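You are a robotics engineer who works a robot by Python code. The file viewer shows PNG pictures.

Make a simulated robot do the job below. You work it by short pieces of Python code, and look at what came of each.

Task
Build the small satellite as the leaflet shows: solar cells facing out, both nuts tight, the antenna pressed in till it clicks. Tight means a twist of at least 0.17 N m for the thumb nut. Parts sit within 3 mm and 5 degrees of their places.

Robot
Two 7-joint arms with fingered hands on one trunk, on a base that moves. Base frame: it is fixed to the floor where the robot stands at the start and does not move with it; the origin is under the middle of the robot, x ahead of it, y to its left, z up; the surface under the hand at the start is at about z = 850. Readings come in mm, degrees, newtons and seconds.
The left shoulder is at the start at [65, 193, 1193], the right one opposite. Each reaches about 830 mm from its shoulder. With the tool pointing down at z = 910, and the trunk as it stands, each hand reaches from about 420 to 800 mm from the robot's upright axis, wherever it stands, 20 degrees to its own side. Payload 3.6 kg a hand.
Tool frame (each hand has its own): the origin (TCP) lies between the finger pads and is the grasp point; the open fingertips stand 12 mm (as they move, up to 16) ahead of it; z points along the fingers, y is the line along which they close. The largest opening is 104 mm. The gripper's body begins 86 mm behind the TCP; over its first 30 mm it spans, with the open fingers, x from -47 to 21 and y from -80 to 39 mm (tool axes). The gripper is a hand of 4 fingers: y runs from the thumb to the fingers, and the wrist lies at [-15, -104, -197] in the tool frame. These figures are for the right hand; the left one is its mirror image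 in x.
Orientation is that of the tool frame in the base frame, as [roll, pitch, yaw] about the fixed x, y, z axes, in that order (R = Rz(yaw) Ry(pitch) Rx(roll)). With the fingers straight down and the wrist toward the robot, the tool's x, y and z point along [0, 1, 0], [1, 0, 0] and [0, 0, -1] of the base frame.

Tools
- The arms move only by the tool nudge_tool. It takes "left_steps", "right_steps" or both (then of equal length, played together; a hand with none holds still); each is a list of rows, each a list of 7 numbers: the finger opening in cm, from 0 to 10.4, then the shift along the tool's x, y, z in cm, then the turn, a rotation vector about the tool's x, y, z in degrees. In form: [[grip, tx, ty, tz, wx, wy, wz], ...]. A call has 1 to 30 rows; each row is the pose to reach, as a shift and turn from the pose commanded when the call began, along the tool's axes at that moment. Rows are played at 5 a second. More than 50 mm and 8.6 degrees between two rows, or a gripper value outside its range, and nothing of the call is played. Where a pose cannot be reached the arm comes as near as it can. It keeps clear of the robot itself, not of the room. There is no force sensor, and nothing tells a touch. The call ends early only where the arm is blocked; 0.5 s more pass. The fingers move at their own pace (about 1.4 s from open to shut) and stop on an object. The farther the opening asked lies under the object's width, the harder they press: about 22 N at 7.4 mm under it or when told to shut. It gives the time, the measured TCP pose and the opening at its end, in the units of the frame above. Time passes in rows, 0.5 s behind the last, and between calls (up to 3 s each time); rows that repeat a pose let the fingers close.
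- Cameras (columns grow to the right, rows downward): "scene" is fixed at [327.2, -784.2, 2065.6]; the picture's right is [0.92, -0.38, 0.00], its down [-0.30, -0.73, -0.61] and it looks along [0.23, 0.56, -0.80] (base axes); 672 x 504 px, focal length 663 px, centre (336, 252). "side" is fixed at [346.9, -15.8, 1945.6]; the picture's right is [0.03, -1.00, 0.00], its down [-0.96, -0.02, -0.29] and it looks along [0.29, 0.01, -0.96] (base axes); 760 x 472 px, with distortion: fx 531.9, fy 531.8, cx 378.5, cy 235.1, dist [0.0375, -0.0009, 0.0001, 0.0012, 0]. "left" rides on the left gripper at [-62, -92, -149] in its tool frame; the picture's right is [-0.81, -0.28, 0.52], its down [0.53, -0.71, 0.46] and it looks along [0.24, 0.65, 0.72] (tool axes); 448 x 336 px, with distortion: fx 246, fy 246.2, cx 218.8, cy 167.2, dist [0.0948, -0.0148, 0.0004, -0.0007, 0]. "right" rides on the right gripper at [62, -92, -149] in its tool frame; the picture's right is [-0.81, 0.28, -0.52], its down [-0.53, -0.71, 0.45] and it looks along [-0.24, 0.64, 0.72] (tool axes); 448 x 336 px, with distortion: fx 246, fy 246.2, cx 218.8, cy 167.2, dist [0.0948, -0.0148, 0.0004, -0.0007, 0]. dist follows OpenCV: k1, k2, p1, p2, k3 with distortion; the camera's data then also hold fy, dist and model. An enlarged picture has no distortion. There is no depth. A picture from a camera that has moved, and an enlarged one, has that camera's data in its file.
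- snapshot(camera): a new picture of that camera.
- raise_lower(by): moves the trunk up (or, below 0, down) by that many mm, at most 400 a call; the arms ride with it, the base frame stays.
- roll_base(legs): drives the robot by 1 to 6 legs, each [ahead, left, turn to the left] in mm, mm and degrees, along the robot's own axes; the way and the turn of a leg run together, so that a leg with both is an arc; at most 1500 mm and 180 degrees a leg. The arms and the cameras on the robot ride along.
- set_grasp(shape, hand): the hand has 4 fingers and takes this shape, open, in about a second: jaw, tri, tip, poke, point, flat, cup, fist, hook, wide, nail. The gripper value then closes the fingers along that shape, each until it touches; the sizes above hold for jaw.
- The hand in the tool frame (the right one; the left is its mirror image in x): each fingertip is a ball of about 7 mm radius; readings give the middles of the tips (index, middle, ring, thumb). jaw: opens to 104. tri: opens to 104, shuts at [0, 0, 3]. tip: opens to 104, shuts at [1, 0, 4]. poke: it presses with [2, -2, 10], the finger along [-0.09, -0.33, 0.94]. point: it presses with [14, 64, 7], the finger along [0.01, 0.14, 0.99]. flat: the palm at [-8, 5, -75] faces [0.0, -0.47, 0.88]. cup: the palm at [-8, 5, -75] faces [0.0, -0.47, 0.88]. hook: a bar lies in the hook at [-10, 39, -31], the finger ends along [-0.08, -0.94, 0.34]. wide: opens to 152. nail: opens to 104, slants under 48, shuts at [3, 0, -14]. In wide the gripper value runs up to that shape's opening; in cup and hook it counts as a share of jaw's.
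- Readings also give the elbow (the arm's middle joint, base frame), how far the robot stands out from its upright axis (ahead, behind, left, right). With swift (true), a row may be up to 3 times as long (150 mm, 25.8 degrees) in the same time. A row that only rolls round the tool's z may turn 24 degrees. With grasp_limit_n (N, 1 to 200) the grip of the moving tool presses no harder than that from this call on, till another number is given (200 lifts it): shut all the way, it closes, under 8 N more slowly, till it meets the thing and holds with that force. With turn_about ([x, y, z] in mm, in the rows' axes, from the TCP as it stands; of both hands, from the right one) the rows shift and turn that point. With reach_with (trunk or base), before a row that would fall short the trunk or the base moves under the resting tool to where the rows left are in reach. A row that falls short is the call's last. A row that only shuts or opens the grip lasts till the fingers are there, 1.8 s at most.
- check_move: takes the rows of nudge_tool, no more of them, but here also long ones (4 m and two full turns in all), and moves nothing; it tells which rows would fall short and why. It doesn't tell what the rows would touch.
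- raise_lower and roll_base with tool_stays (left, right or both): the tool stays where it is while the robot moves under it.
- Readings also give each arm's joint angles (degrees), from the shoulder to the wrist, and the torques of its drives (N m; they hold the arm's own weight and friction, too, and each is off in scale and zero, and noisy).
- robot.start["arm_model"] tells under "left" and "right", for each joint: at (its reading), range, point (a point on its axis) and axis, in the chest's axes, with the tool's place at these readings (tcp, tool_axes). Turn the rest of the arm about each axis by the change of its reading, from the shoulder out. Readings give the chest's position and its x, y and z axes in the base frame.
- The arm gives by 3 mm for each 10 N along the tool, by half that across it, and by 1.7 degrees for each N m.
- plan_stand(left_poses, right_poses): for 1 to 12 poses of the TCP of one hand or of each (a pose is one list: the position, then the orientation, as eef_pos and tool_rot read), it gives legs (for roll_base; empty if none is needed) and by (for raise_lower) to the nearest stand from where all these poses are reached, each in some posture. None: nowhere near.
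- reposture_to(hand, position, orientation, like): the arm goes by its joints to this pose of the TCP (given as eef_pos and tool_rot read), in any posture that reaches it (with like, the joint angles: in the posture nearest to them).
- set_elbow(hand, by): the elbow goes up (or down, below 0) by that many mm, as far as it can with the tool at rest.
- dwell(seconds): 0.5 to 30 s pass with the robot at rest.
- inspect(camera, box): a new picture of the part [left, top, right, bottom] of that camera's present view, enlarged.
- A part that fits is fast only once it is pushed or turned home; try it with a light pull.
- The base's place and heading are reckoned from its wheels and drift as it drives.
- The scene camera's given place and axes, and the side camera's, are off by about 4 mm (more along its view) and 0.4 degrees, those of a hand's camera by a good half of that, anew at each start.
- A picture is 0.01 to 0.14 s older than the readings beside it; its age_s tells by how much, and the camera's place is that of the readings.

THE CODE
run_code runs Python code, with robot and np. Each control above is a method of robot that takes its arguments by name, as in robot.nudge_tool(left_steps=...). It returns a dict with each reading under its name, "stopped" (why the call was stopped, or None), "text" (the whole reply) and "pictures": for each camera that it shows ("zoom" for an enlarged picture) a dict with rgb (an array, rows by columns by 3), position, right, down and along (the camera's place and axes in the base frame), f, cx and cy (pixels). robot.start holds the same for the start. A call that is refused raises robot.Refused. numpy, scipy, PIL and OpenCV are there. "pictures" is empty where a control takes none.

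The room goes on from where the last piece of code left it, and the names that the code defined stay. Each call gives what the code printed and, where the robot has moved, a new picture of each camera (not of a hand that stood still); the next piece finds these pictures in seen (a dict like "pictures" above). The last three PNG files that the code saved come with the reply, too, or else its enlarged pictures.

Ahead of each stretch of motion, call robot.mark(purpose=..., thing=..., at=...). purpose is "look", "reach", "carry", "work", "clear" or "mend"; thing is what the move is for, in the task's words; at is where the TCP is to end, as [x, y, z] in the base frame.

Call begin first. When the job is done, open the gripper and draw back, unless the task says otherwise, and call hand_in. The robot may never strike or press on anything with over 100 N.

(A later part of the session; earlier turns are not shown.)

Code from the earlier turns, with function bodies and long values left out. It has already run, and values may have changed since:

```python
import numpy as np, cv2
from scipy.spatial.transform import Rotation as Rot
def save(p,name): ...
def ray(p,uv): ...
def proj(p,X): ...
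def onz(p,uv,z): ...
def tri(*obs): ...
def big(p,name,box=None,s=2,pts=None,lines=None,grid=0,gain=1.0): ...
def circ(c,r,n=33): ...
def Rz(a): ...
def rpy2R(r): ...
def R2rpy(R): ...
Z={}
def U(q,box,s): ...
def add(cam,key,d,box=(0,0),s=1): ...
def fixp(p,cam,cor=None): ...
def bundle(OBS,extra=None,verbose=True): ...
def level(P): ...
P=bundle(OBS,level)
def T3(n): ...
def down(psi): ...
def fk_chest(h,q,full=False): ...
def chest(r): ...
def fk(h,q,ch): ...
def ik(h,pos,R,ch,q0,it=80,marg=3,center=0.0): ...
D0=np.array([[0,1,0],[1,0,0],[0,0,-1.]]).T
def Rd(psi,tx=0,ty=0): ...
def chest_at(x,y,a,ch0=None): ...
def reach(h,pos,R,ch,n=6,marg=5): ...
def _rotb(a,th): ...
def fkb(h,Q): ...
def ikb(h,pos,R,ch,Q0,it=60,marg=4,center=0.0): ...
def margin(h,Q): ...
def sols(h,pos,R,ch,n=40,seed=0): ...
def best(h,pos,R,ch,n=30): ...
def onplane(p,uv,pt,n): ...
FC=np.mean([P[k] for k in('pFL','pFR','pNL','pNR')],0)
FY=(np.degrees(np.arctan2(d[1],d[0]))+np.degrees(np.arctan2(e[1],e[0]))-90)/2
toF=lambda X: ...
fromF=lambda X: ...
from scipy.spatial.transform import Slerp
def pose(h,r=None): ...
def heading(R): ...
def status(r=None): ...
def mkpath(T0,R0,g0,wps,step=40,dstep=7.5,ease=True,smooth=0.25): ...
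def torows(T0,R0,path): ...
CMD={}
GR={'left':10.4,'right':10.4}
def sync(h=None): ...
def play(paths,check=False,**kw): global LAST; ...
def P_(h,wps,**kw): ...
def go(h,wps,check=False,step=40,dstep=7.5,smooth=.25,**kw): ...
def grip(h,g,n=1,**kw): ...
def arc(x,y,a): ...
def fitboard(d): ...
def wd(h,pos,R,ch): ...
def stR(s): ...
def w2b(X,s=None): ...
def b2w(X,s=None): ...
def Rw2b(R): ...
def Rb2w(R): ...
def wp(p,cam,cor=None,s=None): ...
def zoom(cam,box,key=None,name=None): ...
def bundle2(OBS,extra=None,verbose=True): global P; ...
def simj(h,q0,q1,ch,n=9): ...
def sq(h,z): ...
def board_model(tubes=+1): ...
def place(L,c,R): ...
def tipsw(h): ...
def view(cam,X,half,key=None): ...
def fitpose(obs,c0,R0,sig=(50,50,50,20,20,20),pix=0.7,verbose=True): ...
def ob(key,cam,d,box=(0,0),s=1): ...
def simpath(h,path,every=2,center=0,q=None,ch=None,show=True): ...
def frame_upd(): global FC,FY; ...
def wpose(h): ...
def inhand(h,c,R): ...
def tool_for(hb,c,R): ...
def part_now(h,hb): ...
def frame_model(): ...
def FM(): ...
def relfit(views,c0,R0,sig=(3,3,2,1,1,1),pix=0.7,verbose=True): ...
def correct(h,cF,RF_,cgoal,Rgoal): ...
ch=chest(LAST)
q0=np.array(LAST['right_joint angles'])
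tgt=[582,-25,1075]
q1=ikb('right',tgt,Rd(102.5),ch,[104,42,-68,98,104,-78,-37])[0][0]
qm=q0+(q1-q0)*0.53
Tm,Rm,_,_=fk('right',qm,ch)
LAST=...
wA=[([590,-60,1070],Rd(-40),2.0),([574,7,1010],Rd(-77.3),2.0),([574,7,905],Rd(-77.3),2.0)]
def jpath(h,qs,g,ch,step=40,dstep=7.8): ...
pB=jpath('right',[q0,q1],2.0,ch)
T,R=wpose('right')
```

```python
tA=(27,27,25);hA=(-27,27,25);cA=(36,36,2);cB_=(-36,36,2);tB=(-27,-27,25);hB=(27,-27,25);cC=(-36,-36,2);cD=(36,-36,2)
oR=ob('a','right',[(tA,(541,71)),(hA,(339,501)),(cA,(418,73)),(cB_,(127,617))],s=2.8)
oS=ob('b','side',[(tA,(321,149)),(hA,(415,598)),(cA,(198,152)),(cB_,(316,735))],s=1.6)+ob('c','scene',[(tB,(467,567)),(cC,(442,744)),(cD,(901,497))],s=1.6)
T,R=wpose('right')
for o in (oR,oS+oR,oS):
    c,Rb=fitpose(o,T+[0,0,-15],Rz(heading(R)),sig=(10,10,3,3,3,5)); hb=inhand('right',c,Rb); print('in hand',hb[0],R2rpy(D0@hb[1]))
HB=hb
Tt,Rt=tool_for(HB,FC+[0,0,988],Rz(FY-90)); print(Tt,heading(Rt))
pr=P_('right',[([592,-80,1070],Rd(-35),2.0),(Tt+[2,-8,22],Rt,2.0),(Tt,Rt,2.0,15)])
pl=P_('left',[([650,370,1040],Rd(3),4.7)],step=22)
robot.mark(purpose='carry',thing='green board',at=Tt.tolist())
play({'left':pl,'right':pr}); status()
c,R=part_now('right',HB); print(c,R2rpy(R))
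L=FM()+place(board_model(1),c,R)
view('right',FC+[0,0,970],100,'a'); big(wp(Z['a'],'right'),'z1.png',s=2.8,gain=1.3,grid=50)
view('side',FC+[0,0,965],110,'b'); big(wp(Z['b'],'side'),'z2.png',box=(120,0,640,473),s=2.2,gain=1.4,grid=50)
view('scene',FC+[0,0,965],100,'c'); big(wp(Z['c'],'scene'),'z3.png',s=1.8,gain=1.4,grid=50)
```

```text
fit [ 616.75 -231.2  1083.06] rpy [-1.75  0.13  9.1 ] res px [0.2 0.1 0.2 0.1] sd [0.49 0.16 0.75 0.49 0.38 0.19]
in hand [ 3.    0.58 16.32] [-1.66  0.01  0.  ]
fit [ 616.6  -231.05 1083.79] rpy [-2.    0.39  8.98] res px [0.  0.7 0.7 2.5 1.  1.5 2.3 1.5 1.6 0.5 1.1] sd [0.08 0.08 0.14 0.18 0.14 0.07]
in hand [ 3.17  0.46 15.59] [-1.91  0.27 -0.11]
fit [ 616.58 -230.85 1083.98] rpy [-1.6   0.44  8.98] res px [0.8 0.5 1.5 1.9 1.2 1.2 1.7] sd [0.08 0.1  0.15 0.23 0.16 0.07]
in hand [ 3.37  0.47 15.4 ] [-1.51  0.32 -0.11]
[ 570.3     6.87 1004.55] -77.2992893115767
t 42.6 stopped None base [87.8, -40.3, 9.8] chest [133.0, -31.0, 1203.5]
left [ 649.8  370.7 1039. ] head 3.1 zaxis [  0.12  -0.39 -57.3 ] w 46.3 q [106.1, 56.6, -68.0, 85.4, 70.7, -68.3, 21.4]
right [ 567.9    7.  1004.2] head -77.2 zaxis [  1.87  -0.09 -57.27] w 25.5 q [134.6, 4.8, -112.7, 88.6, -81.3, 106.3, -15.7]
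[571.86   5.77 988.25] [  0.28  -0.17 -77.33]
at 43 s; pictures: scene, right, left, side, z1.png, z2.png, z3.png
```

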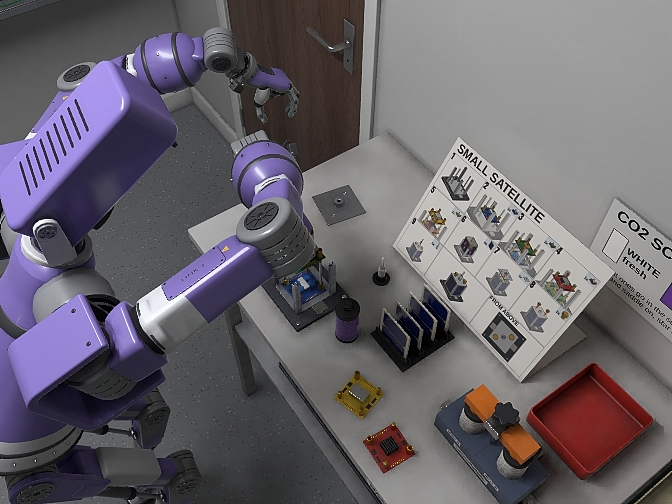

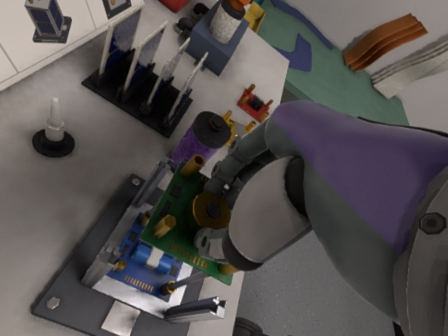

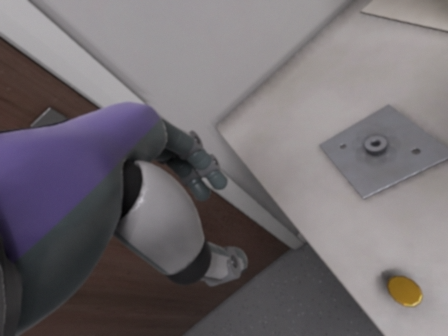

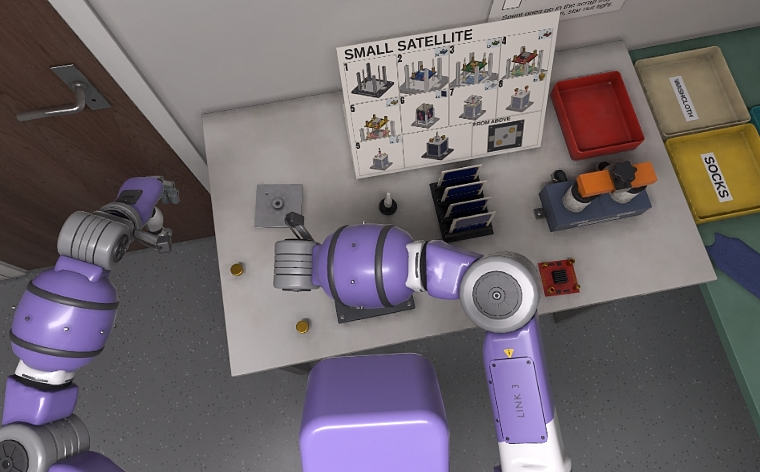

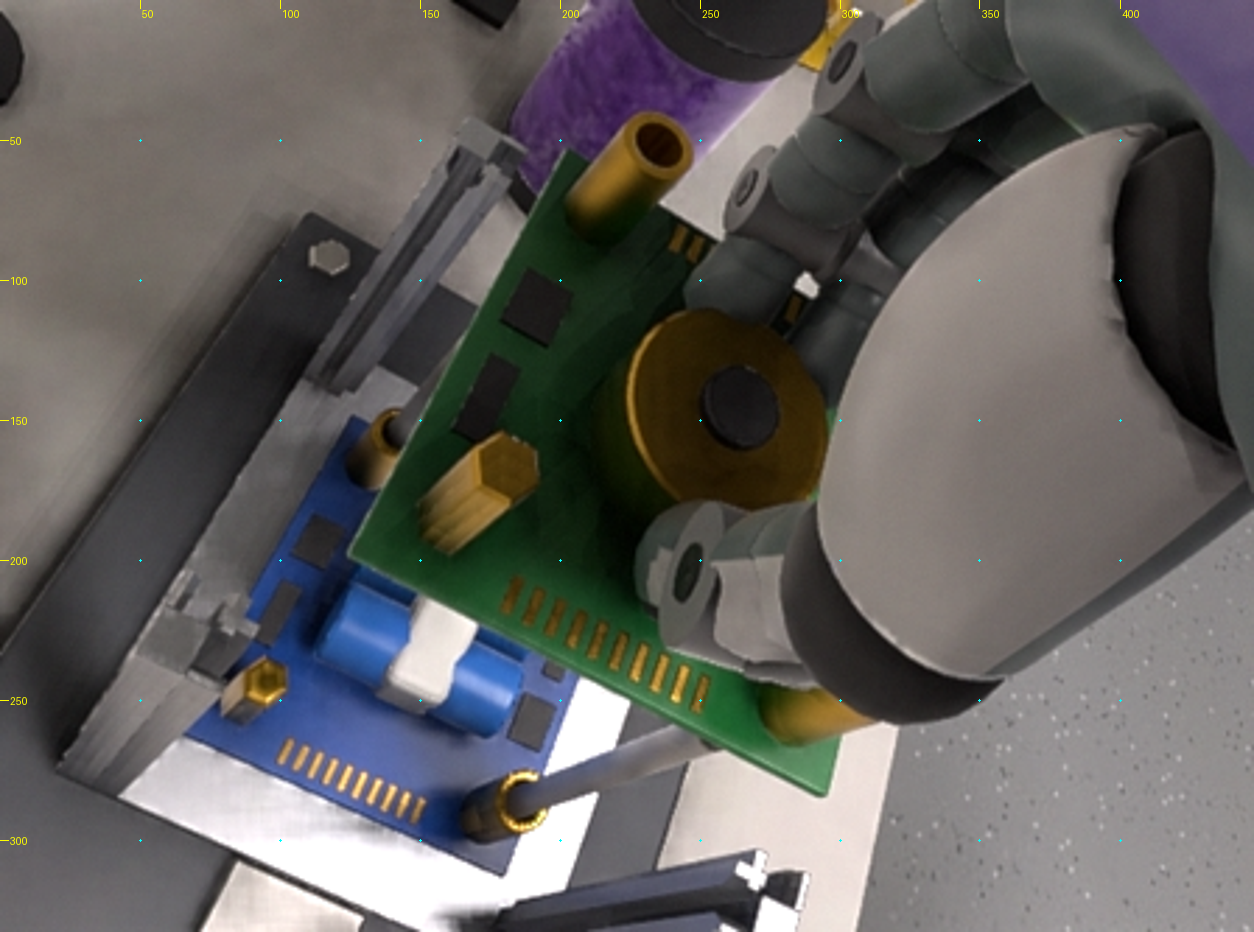

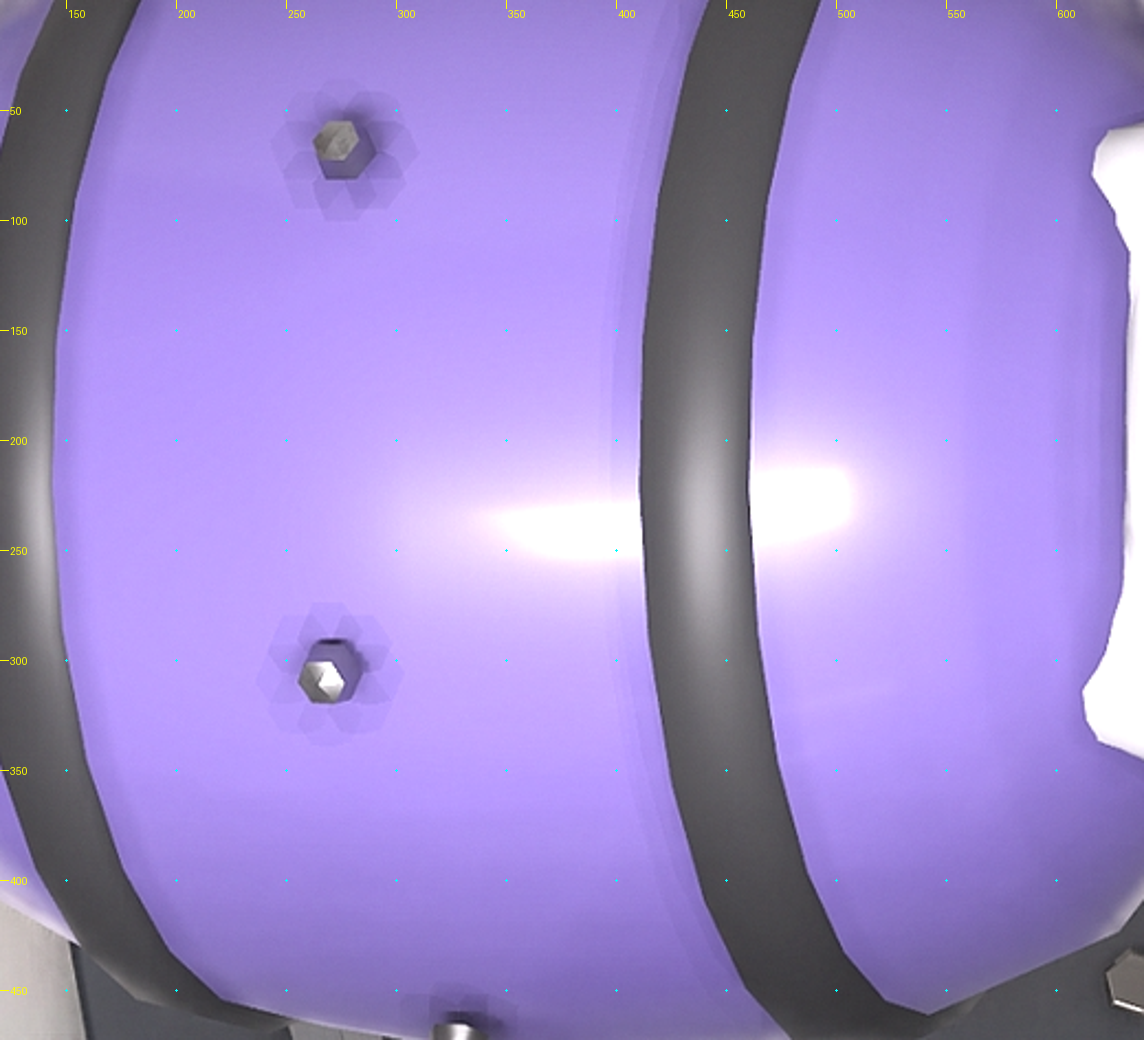

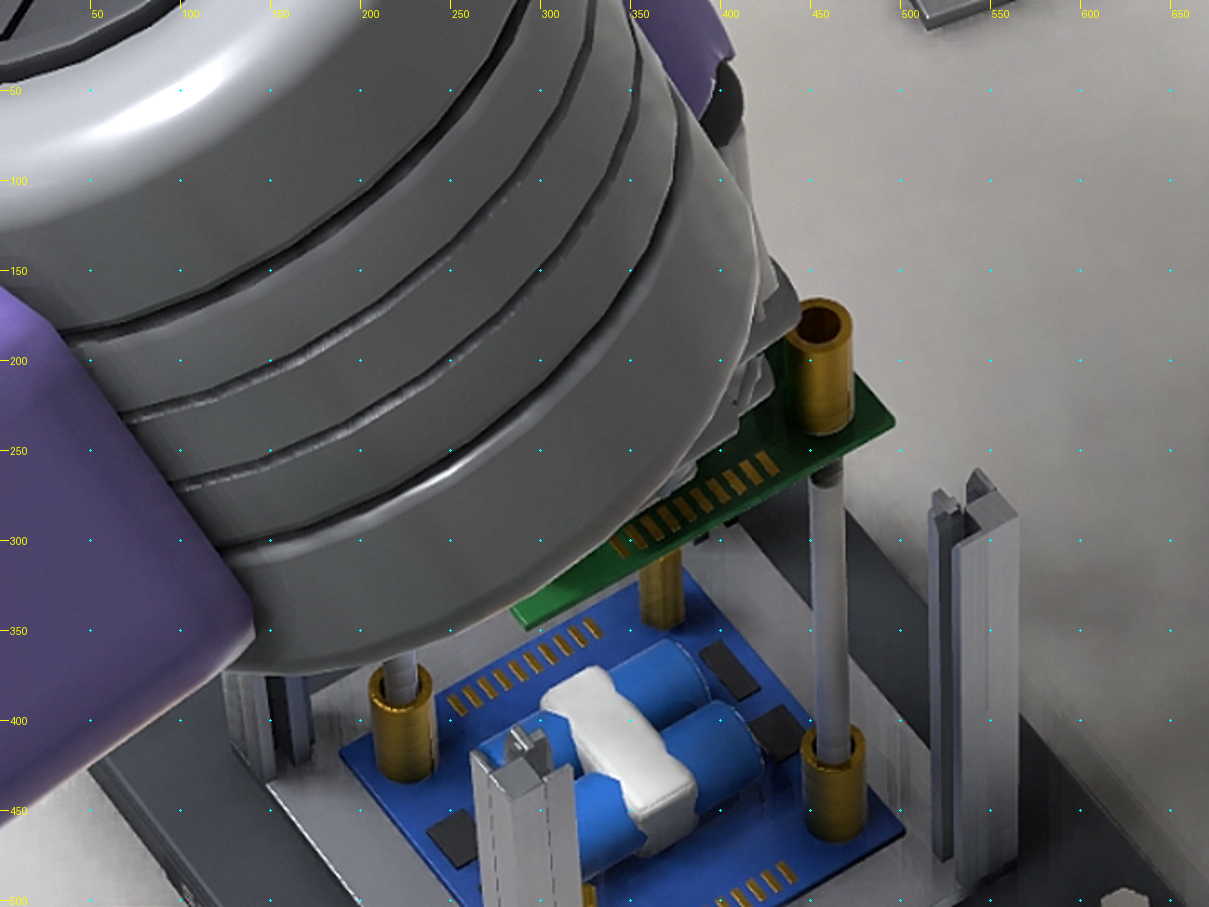

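```python
zoom('right',[30,150,250,336],'d'); big(wp(Z['d'],'right'),'z1.png',box=(40,0,420,333),s=3.5,gain=1.2,grid=50)
big(wp(Z['d'],'right'),'z2.png',box=(40,0,420,333),s=2.5,gain=1.2,lines=L)
```

```text
at 43 s; pictures: z1.png, z2.png
```

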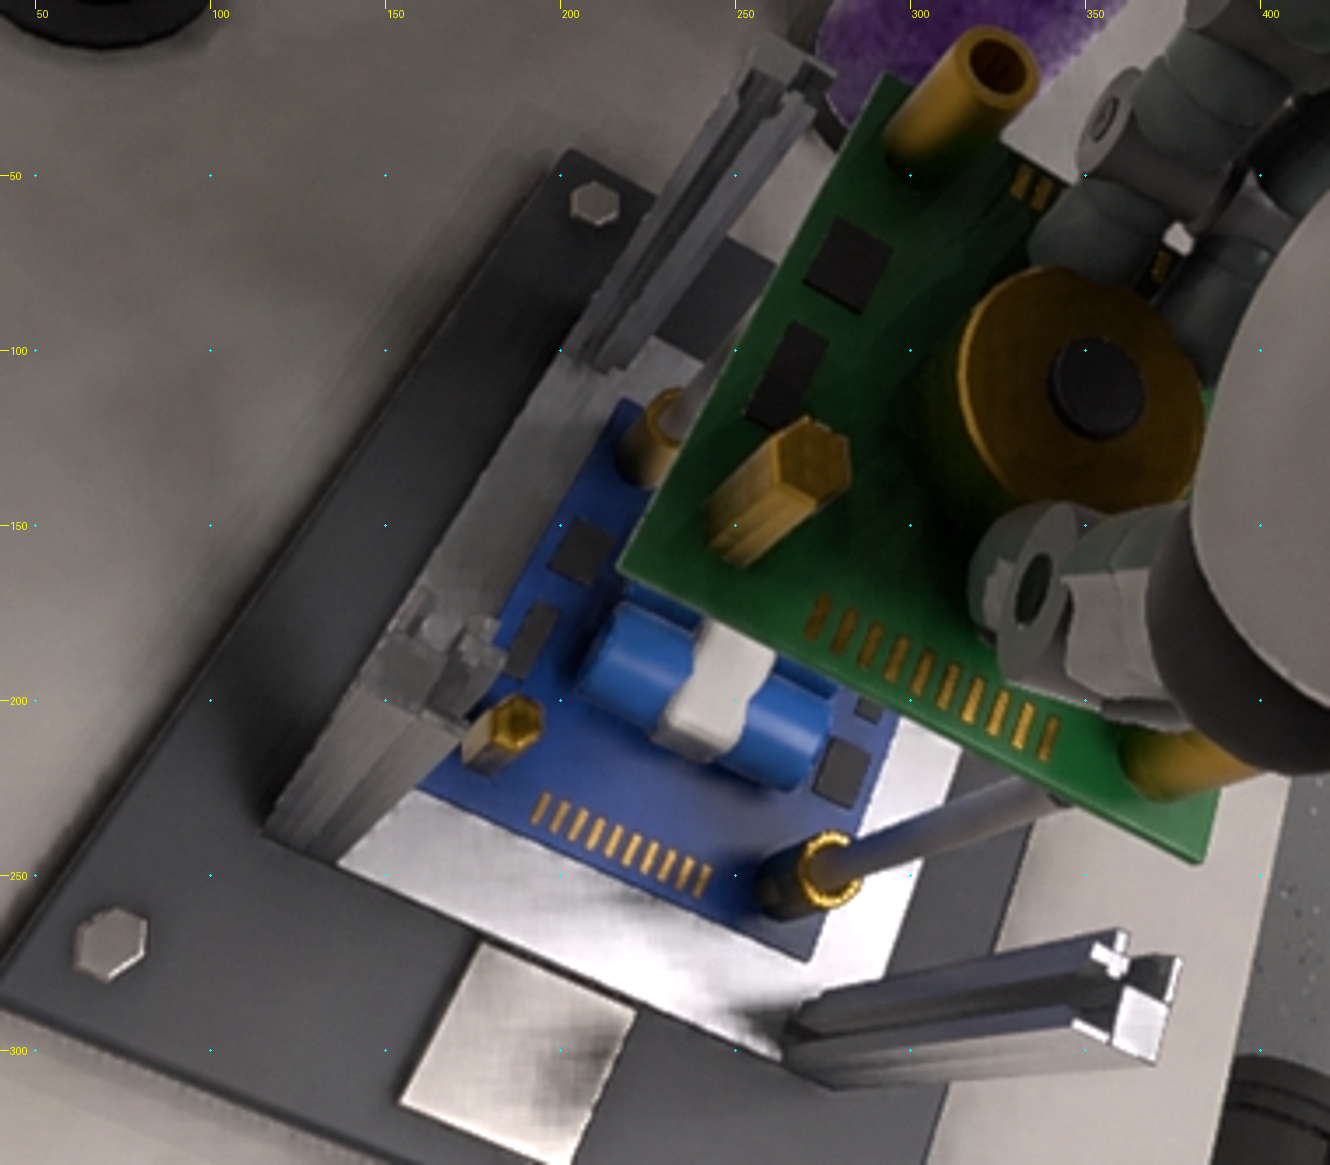

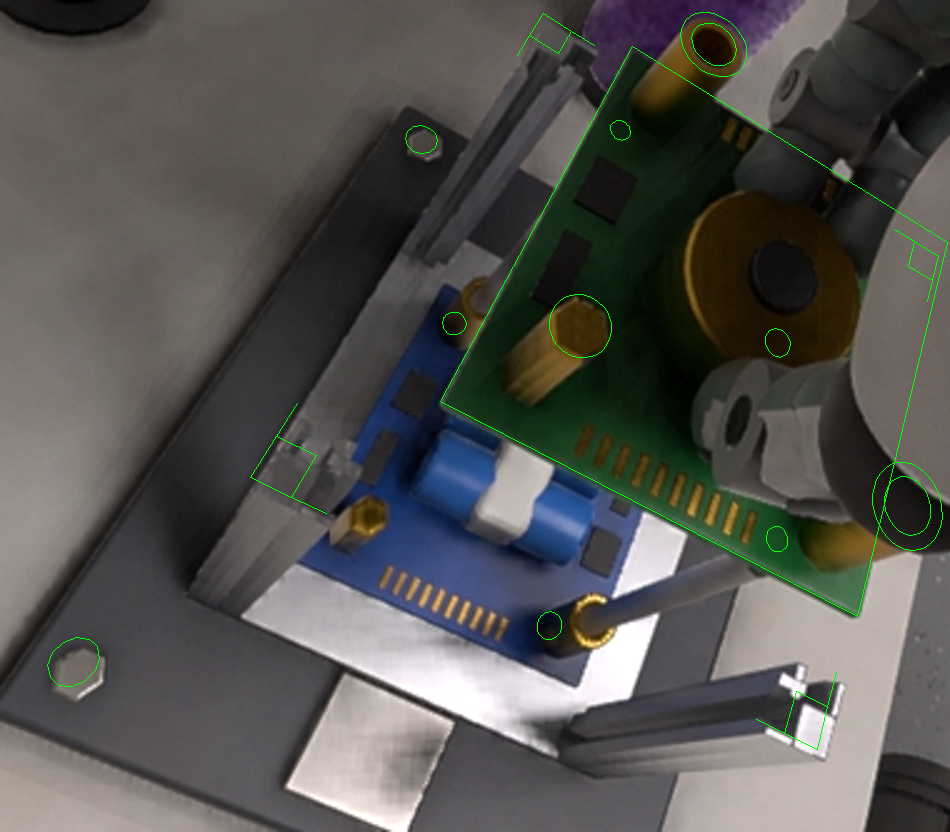

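```python
V=[('d','right',(40,0),3.5,[('bFR',(595,203)),('bFL',(110,943)),('pNL',(1140,1025)),('pFR',(779,60)),('pFL',(399,671)),((-50,50,965.4),(1155,1062))],[(tA,(998,66)),(hA,(811,460)),(cA,(886,71)),(cB_,(617,567)),(cC,(1200,860))]),
('c','scene',(0,0),1.8,[('pFR',(988,510)),('pNR',(514,775))],[(tA,(819,323)),(cA,(895,419)),(cD,(526,625))])]
c,R=part_now('right',HB)
relfit(V[:1],c,R); cF,RF=relfit(V,c,R)
add('right','d',{'bFR':(595,203),'bFL':(110,943),'pNL':(1140,1025),'pFR':(779,60),'pFL':(399,671)},(40,0),3.5)
```

```text
d right [0.5 0.3 0.4 1.  1.5 0.9 0.3 0.1 0.5 0.6 0.6]
part in frame [ -1.31  -1.08 986.19] rpy [ -0.11  -0.47 -89.87] | shift vs prediction [ 0.93 -1.69 -1.48 -0.31  0.38  0.04] sd [0.34 0.41 0.69 0.41 0.42 0.24]
  d right [0.5 0.4 0.3 0.8 1.7 1.1 0.6 0.2 0.6 0.6 0.5]
  c scene [1.4 0.8 1.1 0.9 0.2]
part in frame [ -1.17  -1.1  986.19] rpy [ -0.24  -0.26 -89.83] | shift vs prediction [ 1.07 -1.72 -1.48 -0.1   0.52  0.08] sd [0.2  0.23 0.29 0.39 0.28 0.16]
at 43 s; pictures: none, as the robot has not moved
```

```python
src11=r'''
def setheld(h,cF,RF):
    global HB; HB=inhand(h,FC+Rz(FY)@cF,Rz(FY)@RF)
def heldF(h):
    c,R=part_now(h,HB); return (c-FC)@Rz(FY),Rz(FY).T@R
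def aim(h,cg,Rg):
    return correct(h,*heldF(h),cg,Rg)
def showF(h):
    c,R=heldF(h); print('held part in frame',c,R2rpy(R),'cmd-meas',CMD[h][0]-pose(h)[0],'w',LAST[h+'_grip_width'],LAST['stopped']); return c,R
def line(h,T,R,g,n,ease=True):
    T0,R0=CMD[h]; sl=Slerp([0,1],Rot.from_matrix([R0,R])); g0=GR[h]
    f=np.arange(1,n+1)/n
    return [(T0+(T-T0)*x,sl(x).as_matrix(),g) for x in f]
'''
open('helpers11.py','w').write(src11); exec(src11)
setheld('right',cF,RF); Rg=Rz(-90)
robot.mark(purpose='carry',thing='green board',at=aim('right',[0,0,890.4],Rg)[0].tolist())
play({'right':line('right',*aim('right',[0,0,980.5],Rg),2.0,2)}); c,R=showF('right')
if np.hypot(*c[:2])<0.9:
    T,R=aim('right',[0,0,958],Rg); T0=T+[0,0,22.5]
    play({'right':[(T0+(T-T0)*f,R,2.0) for f in (.1,.25,.42,.68,1)]}); showF('right')
view('scene',FC+[0,0,945],100,'c'); big(wp(Z['c'],'scene'),'z3.png',s=1.8,gain=1.4,grid=50,lines=place(board_model(1),*part_now('right',HB)))
view('right',FC+[0,0,955],100,'a'); big(wp(Z['a'],'right'),'z1.png',s=2.4,gain=1.3,grid=50)
```

```text
held part in frame [  2.09   0.31 978.58] [ -0.34  -0.26 -89.83] cmd-meas [ 0.35 -0.98  2.26] w 25.5 None
at 43 s; pictures: scene, right, side, z3.png, z1.png
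```

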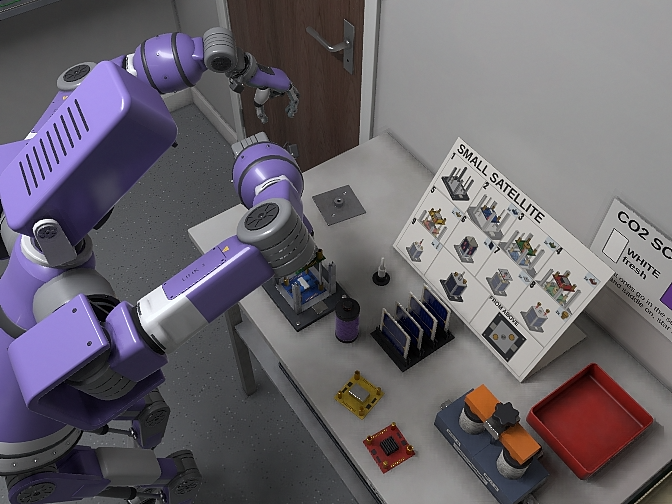

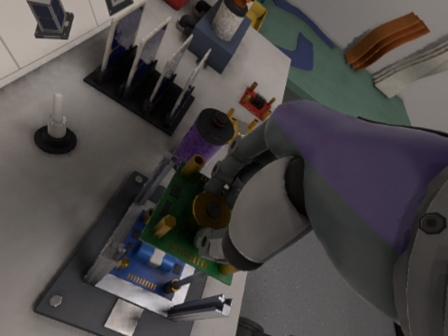

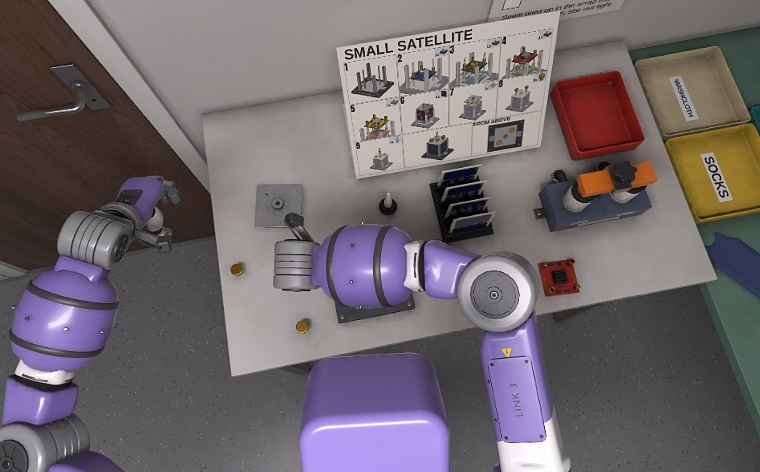

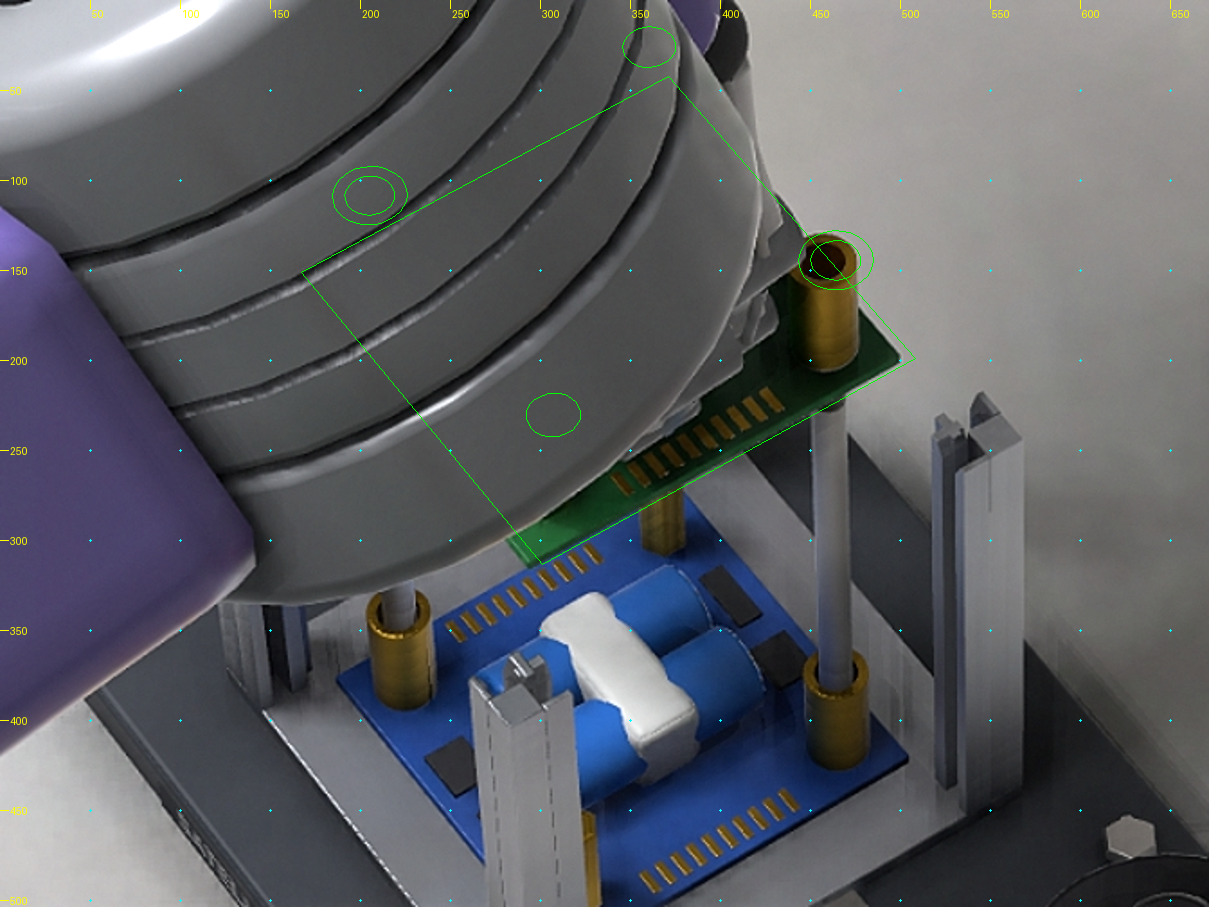

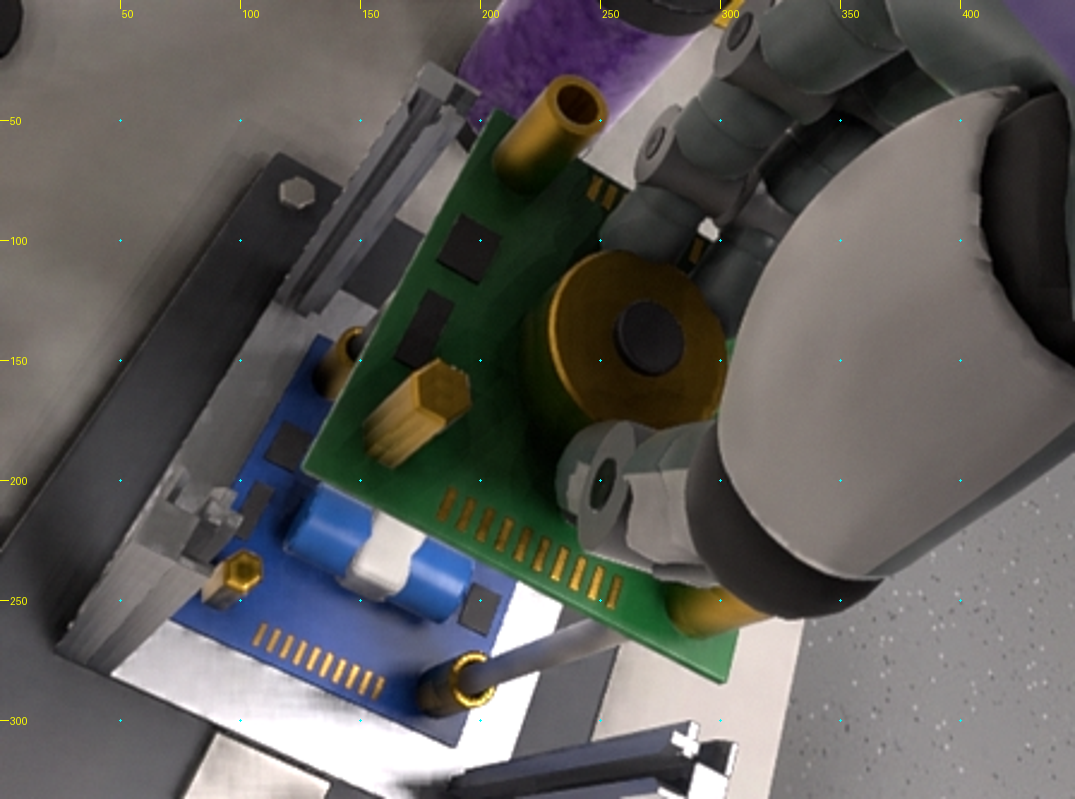

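```python
V=[('a','right',(0,0),2.4,[('bFR',(297,192)),('pFR',(443,83)),('pFL',(163,535))],[(tA,(579,103)),(hA,(441,388)),(cA,(494,108)),(cB_,(303,469)),(cC,(723,681))]),
('c','scene',(0,0),1.8,[('pFR',(994,431)),('pNR',(514,703))],[(tA,(826,258)),(cA,(900,356)),(cD,(530,563))])]
cF,RF=relfit(V,FC+[0,0,980.5],Rz(FY-90))
if np.hypot(*cF[:2])<1.0:
    T,R=correct('right',cF,Rg,[0,0,958],Rg); T0=T+[0,0,cF[2]-958]
    play({'right':[(T0+(T-T0)*f,R,2.0) for f in (.1,.25,.42,.68,1)]}); showF('right')
    view('scene',FC+[0,0,945],100,'c'); big(wp(Z['c'],'scene'),'z3.png',s=1.6,gain=1.4,grid=50,lines=place(board_model(1),FC+[0,0,958],Rz(FY-90)))
```

```text
a right [0.7 3.1 1.5 1.1 0.5 0.5 1.2 1.4]
  c scene [0.7 0.5 0.9 1.8 0.2]
part in frame [  0.08  -0.12 980.63] rpy [ -0.37   0.12 -89.81] | shift vs prediction [ 0.08 -0.12  0.13  0.12  0.37  0.19] sd [0.24 0.26 0.36 0.39 0.32 0.19]
held part in frame [  1.27  -1.38 956.57] [ -0.34   0.04 -90.02] cmd-meas [0.66 1.02 1.63] w 25.6 None
at 45 s; pictures: scene, right, side, z3.png
```

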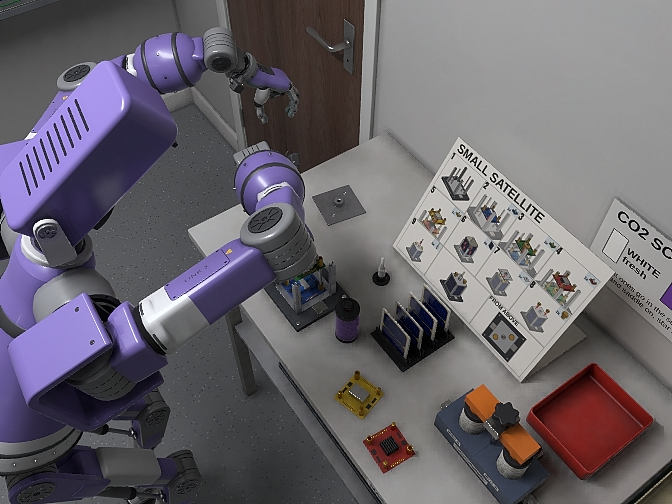

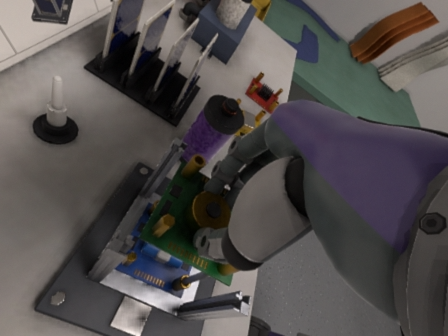

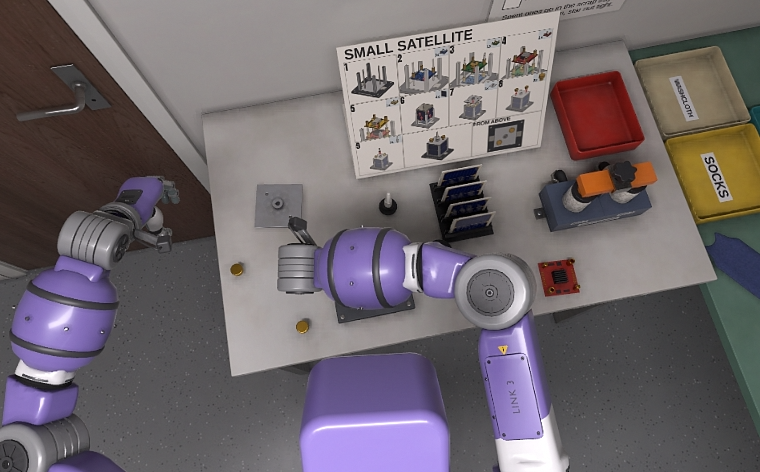

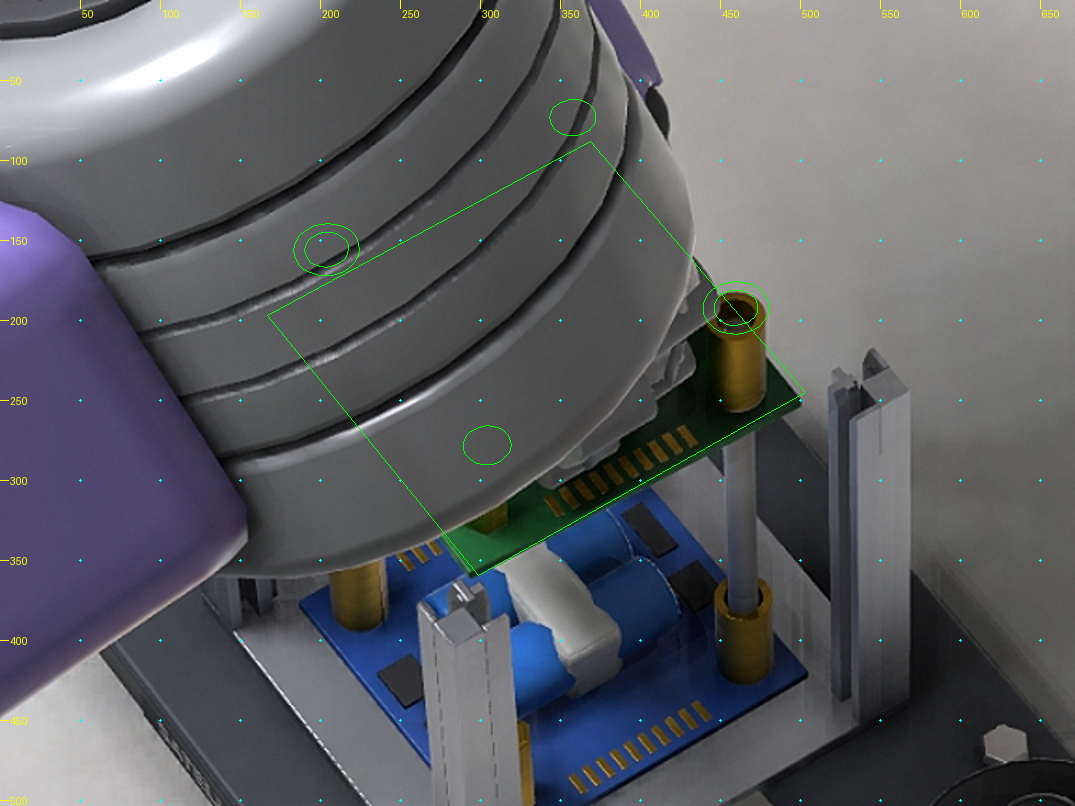

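```python
T,R=CMD['right']
go('right',[(T-[0,0,52],R,2.0,16),(T-[0,0,65.5],R,2.0,7)]); showF('right')
view('right',FC+[0,0,905],100,'a'); big(wp(Z['a'],'right'),'z1.png',s=2.4,gain=1.3,grid=50)
view('scene',FC+[0,0,915],100,'c'); big(wp(Z['c'],'scene'),'z3.png',s=1.6,gain=1.4,grid=50,lines=place(board_model(1),FC+[0,0,890.4],Rz(FY-90)))
RED=fitboard({'Rt1':(27,-27),'Rh1':(27,27),'Rh2':(-27,-27),'RcFL':(36,36),'RcNR':(-36,-36)})
YEL=fitboard({'Yt1':(27,27),'Yt2':(-27,-27),'Yh1':(27,-27),'Yh2':(-27,27),'YcFL':(36,36),'YcFR':(36,-36),'YcNL':(-36,36),'YcNR':(-36,-36)})
print(RED,YEL,P['Rt1'],P['Yt1'])
T,R=CMD['right']; rd=w2b([*RED[0],865]); yr=RED[1]-90
wps=[(T+[0,0,105],R,4.0,28),([585,-130,1030],Rd(-79),4.2),(rd+[0,40,110],Rd(yr),4.2),(rd+[0,0,30],Rd(yr),4.2,25),(rd,Rd(yr),4.2,15)]
go('right',wps,check=True); simpath('right',P_('right',wps),3,center=3)
```

```text
held part in frame [  1.5   -0.84 892.58] [ -0.24  -0.06 -90.12] cmd-meas [0.56 0.42 0.13] w 25.5 None
(array([ 595.47, -386.83]), np.float64(8.564543225143268)) (array([ 586.15, -268.62]), np.float64(28.18109107955932)) [ 626.25 -409.63  875.26] [ 597.19 -232.18  875.28]
20 rows: every row is in reach
right fingertips at the last pose, as now bent (base frame): [[606.0, -405.0, 862.0], [589.0, -405.0, 863.0], [570.0, -384.0, 932.0], [592.0, -367.0, 864.0]]
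0 [571.   8. 926.] h-77 q [ 127.    3. -117.   86.  -87.  100.  -13.] err 0.0 elbow [ 487. -155. 1240.]
3 [ 572.    2. 1003.] h-77 q [ 137.    5. -115.   89.  -79.  104.  -16.] err 0.0 elbow [ 476. -168. 1295.]
6 [ 581.  -94. 1026.] h-79 q [ 142.   21. -118.  101.  -81.  103.  -21.] err 0.0 elbow [ 469. -258. 1317.]
9 [ 589. -207. 1011.] h-80 q [ 142.   41. -121.  111.  -93.  104.  -27.] err 0.0 elbow [ 445. -361. 1293.]
12 [ 594. -318.  982.] h-81 q [ 136.   60. -119.  113. -108.  105.  -40.] err 0.0 elbow [ 395. -444. 1244.]
15 [ 596. -370.  926.] h-81 q [ 124.   68. -113.  110. -119.  100.  -45.] err 0.0 elbow [ 371. -469. 1203.]
18 [ 596. -385.  872.] h-81 q [ 112.   68. -109.  106. -125.   95.  -45.] err 0.0 elbow [ 370. -469. 1176.]
19 [ 596. -385.  866.] h-81 q [ 110.   68. -108.  106. -126.   94.  -45.] err 0.0 elbow [ 370. -468. 1172.]
at 46 s; pictures: scene, right, side, z1.png, z3.png
```

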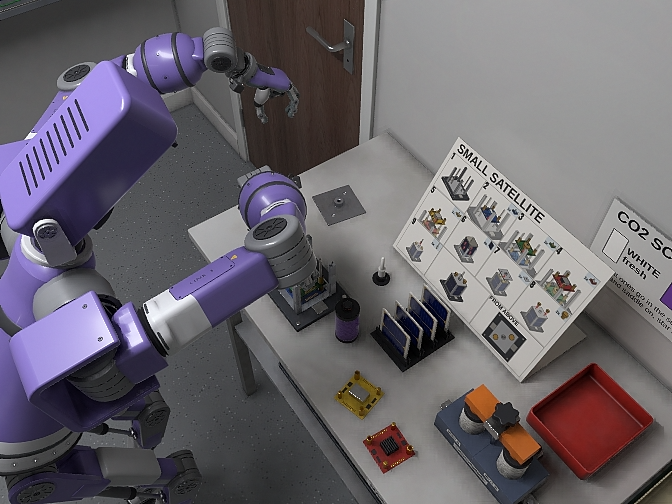

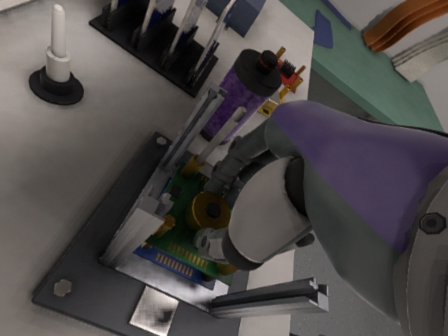

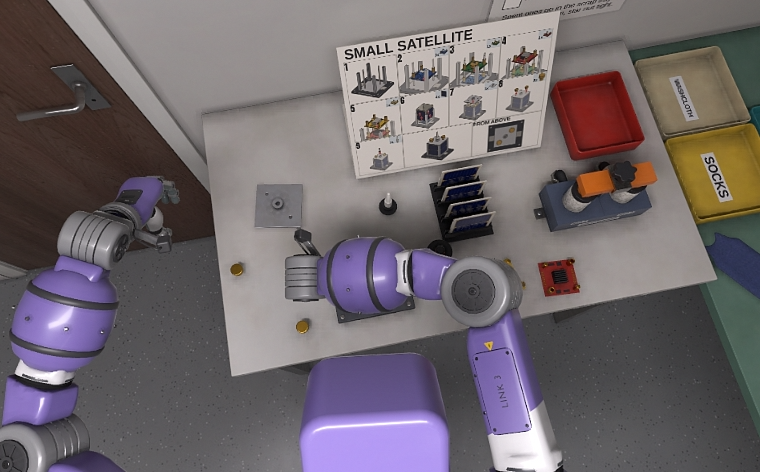

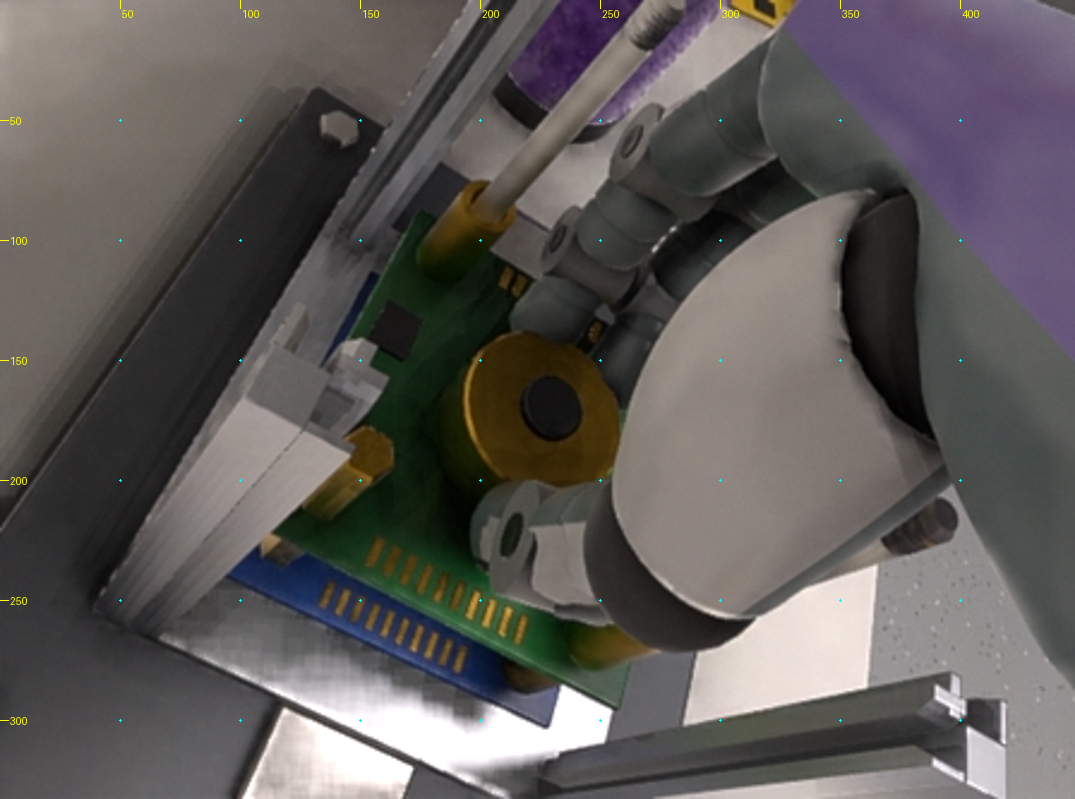

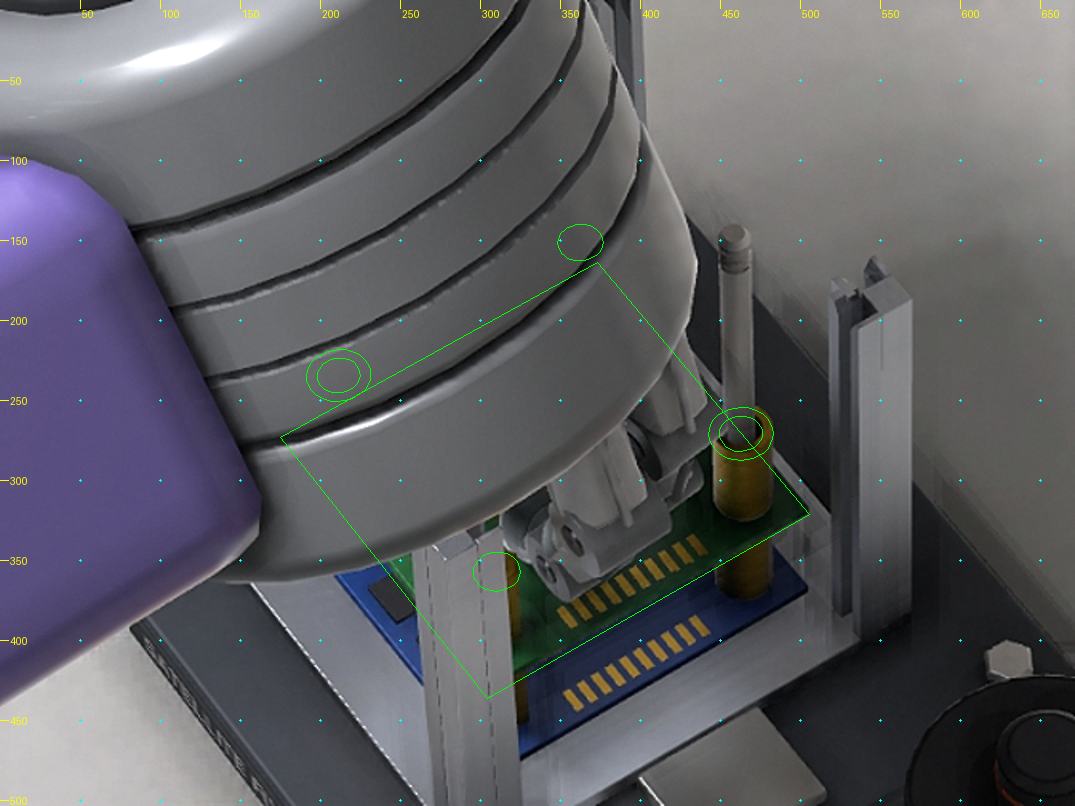

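```python
robot.mark(purpose='clear',thing='green board',at=(T+[0,0,105]).tolist())
grip('right',3.8,n=1)
robot.mark(purpose='reach',thing='red board',at=rd.tolist())
go('right',wps[:-1]); status()
cR=np.array([*RED[0],850.2]); RR=Rz(yr)
view('right',cR+[0,0,15],75,'a'); big(wp(Z['a'],'right'),'z1.png',s=2.8,lines=place(board_model(1),cR,RR),pts=tipsw('right'),gain=1.3,grid=50)
L=FM()+place(board_model(1),FC+[0,0,890.4],Rz(FY-90))
view('side',FC+[0,0,920],110,'b'); big(wp(Z['b'],'side'),'z2.png',box=(120,0,640,473),s=1.8,lines=L,gain=1.4,grid=50)
```

```text
t 51.7 stopped None base [87.8, -40.3, 9.8] chest [133.9, -31.9, 1201.9]
left [ 649.8  370.8 1038.9] head 3.1 zaxis [  0.12  -0.39 -57.3 ] w 46.3 q [106.2, 56.6, -67.6, 85.5, 70.6, -68.7, 21.3]
right [ 594.2 -385.7  894.8] head -81.3 zaxis [  0.02  -0.1  -57.3 ] w 40.4 q [129.4, 67.1, -125.9, 108.5, -119.5, 92.4, -43.4]
at 52 s; pictures: scene, right, side, z1.png, z2.png
```

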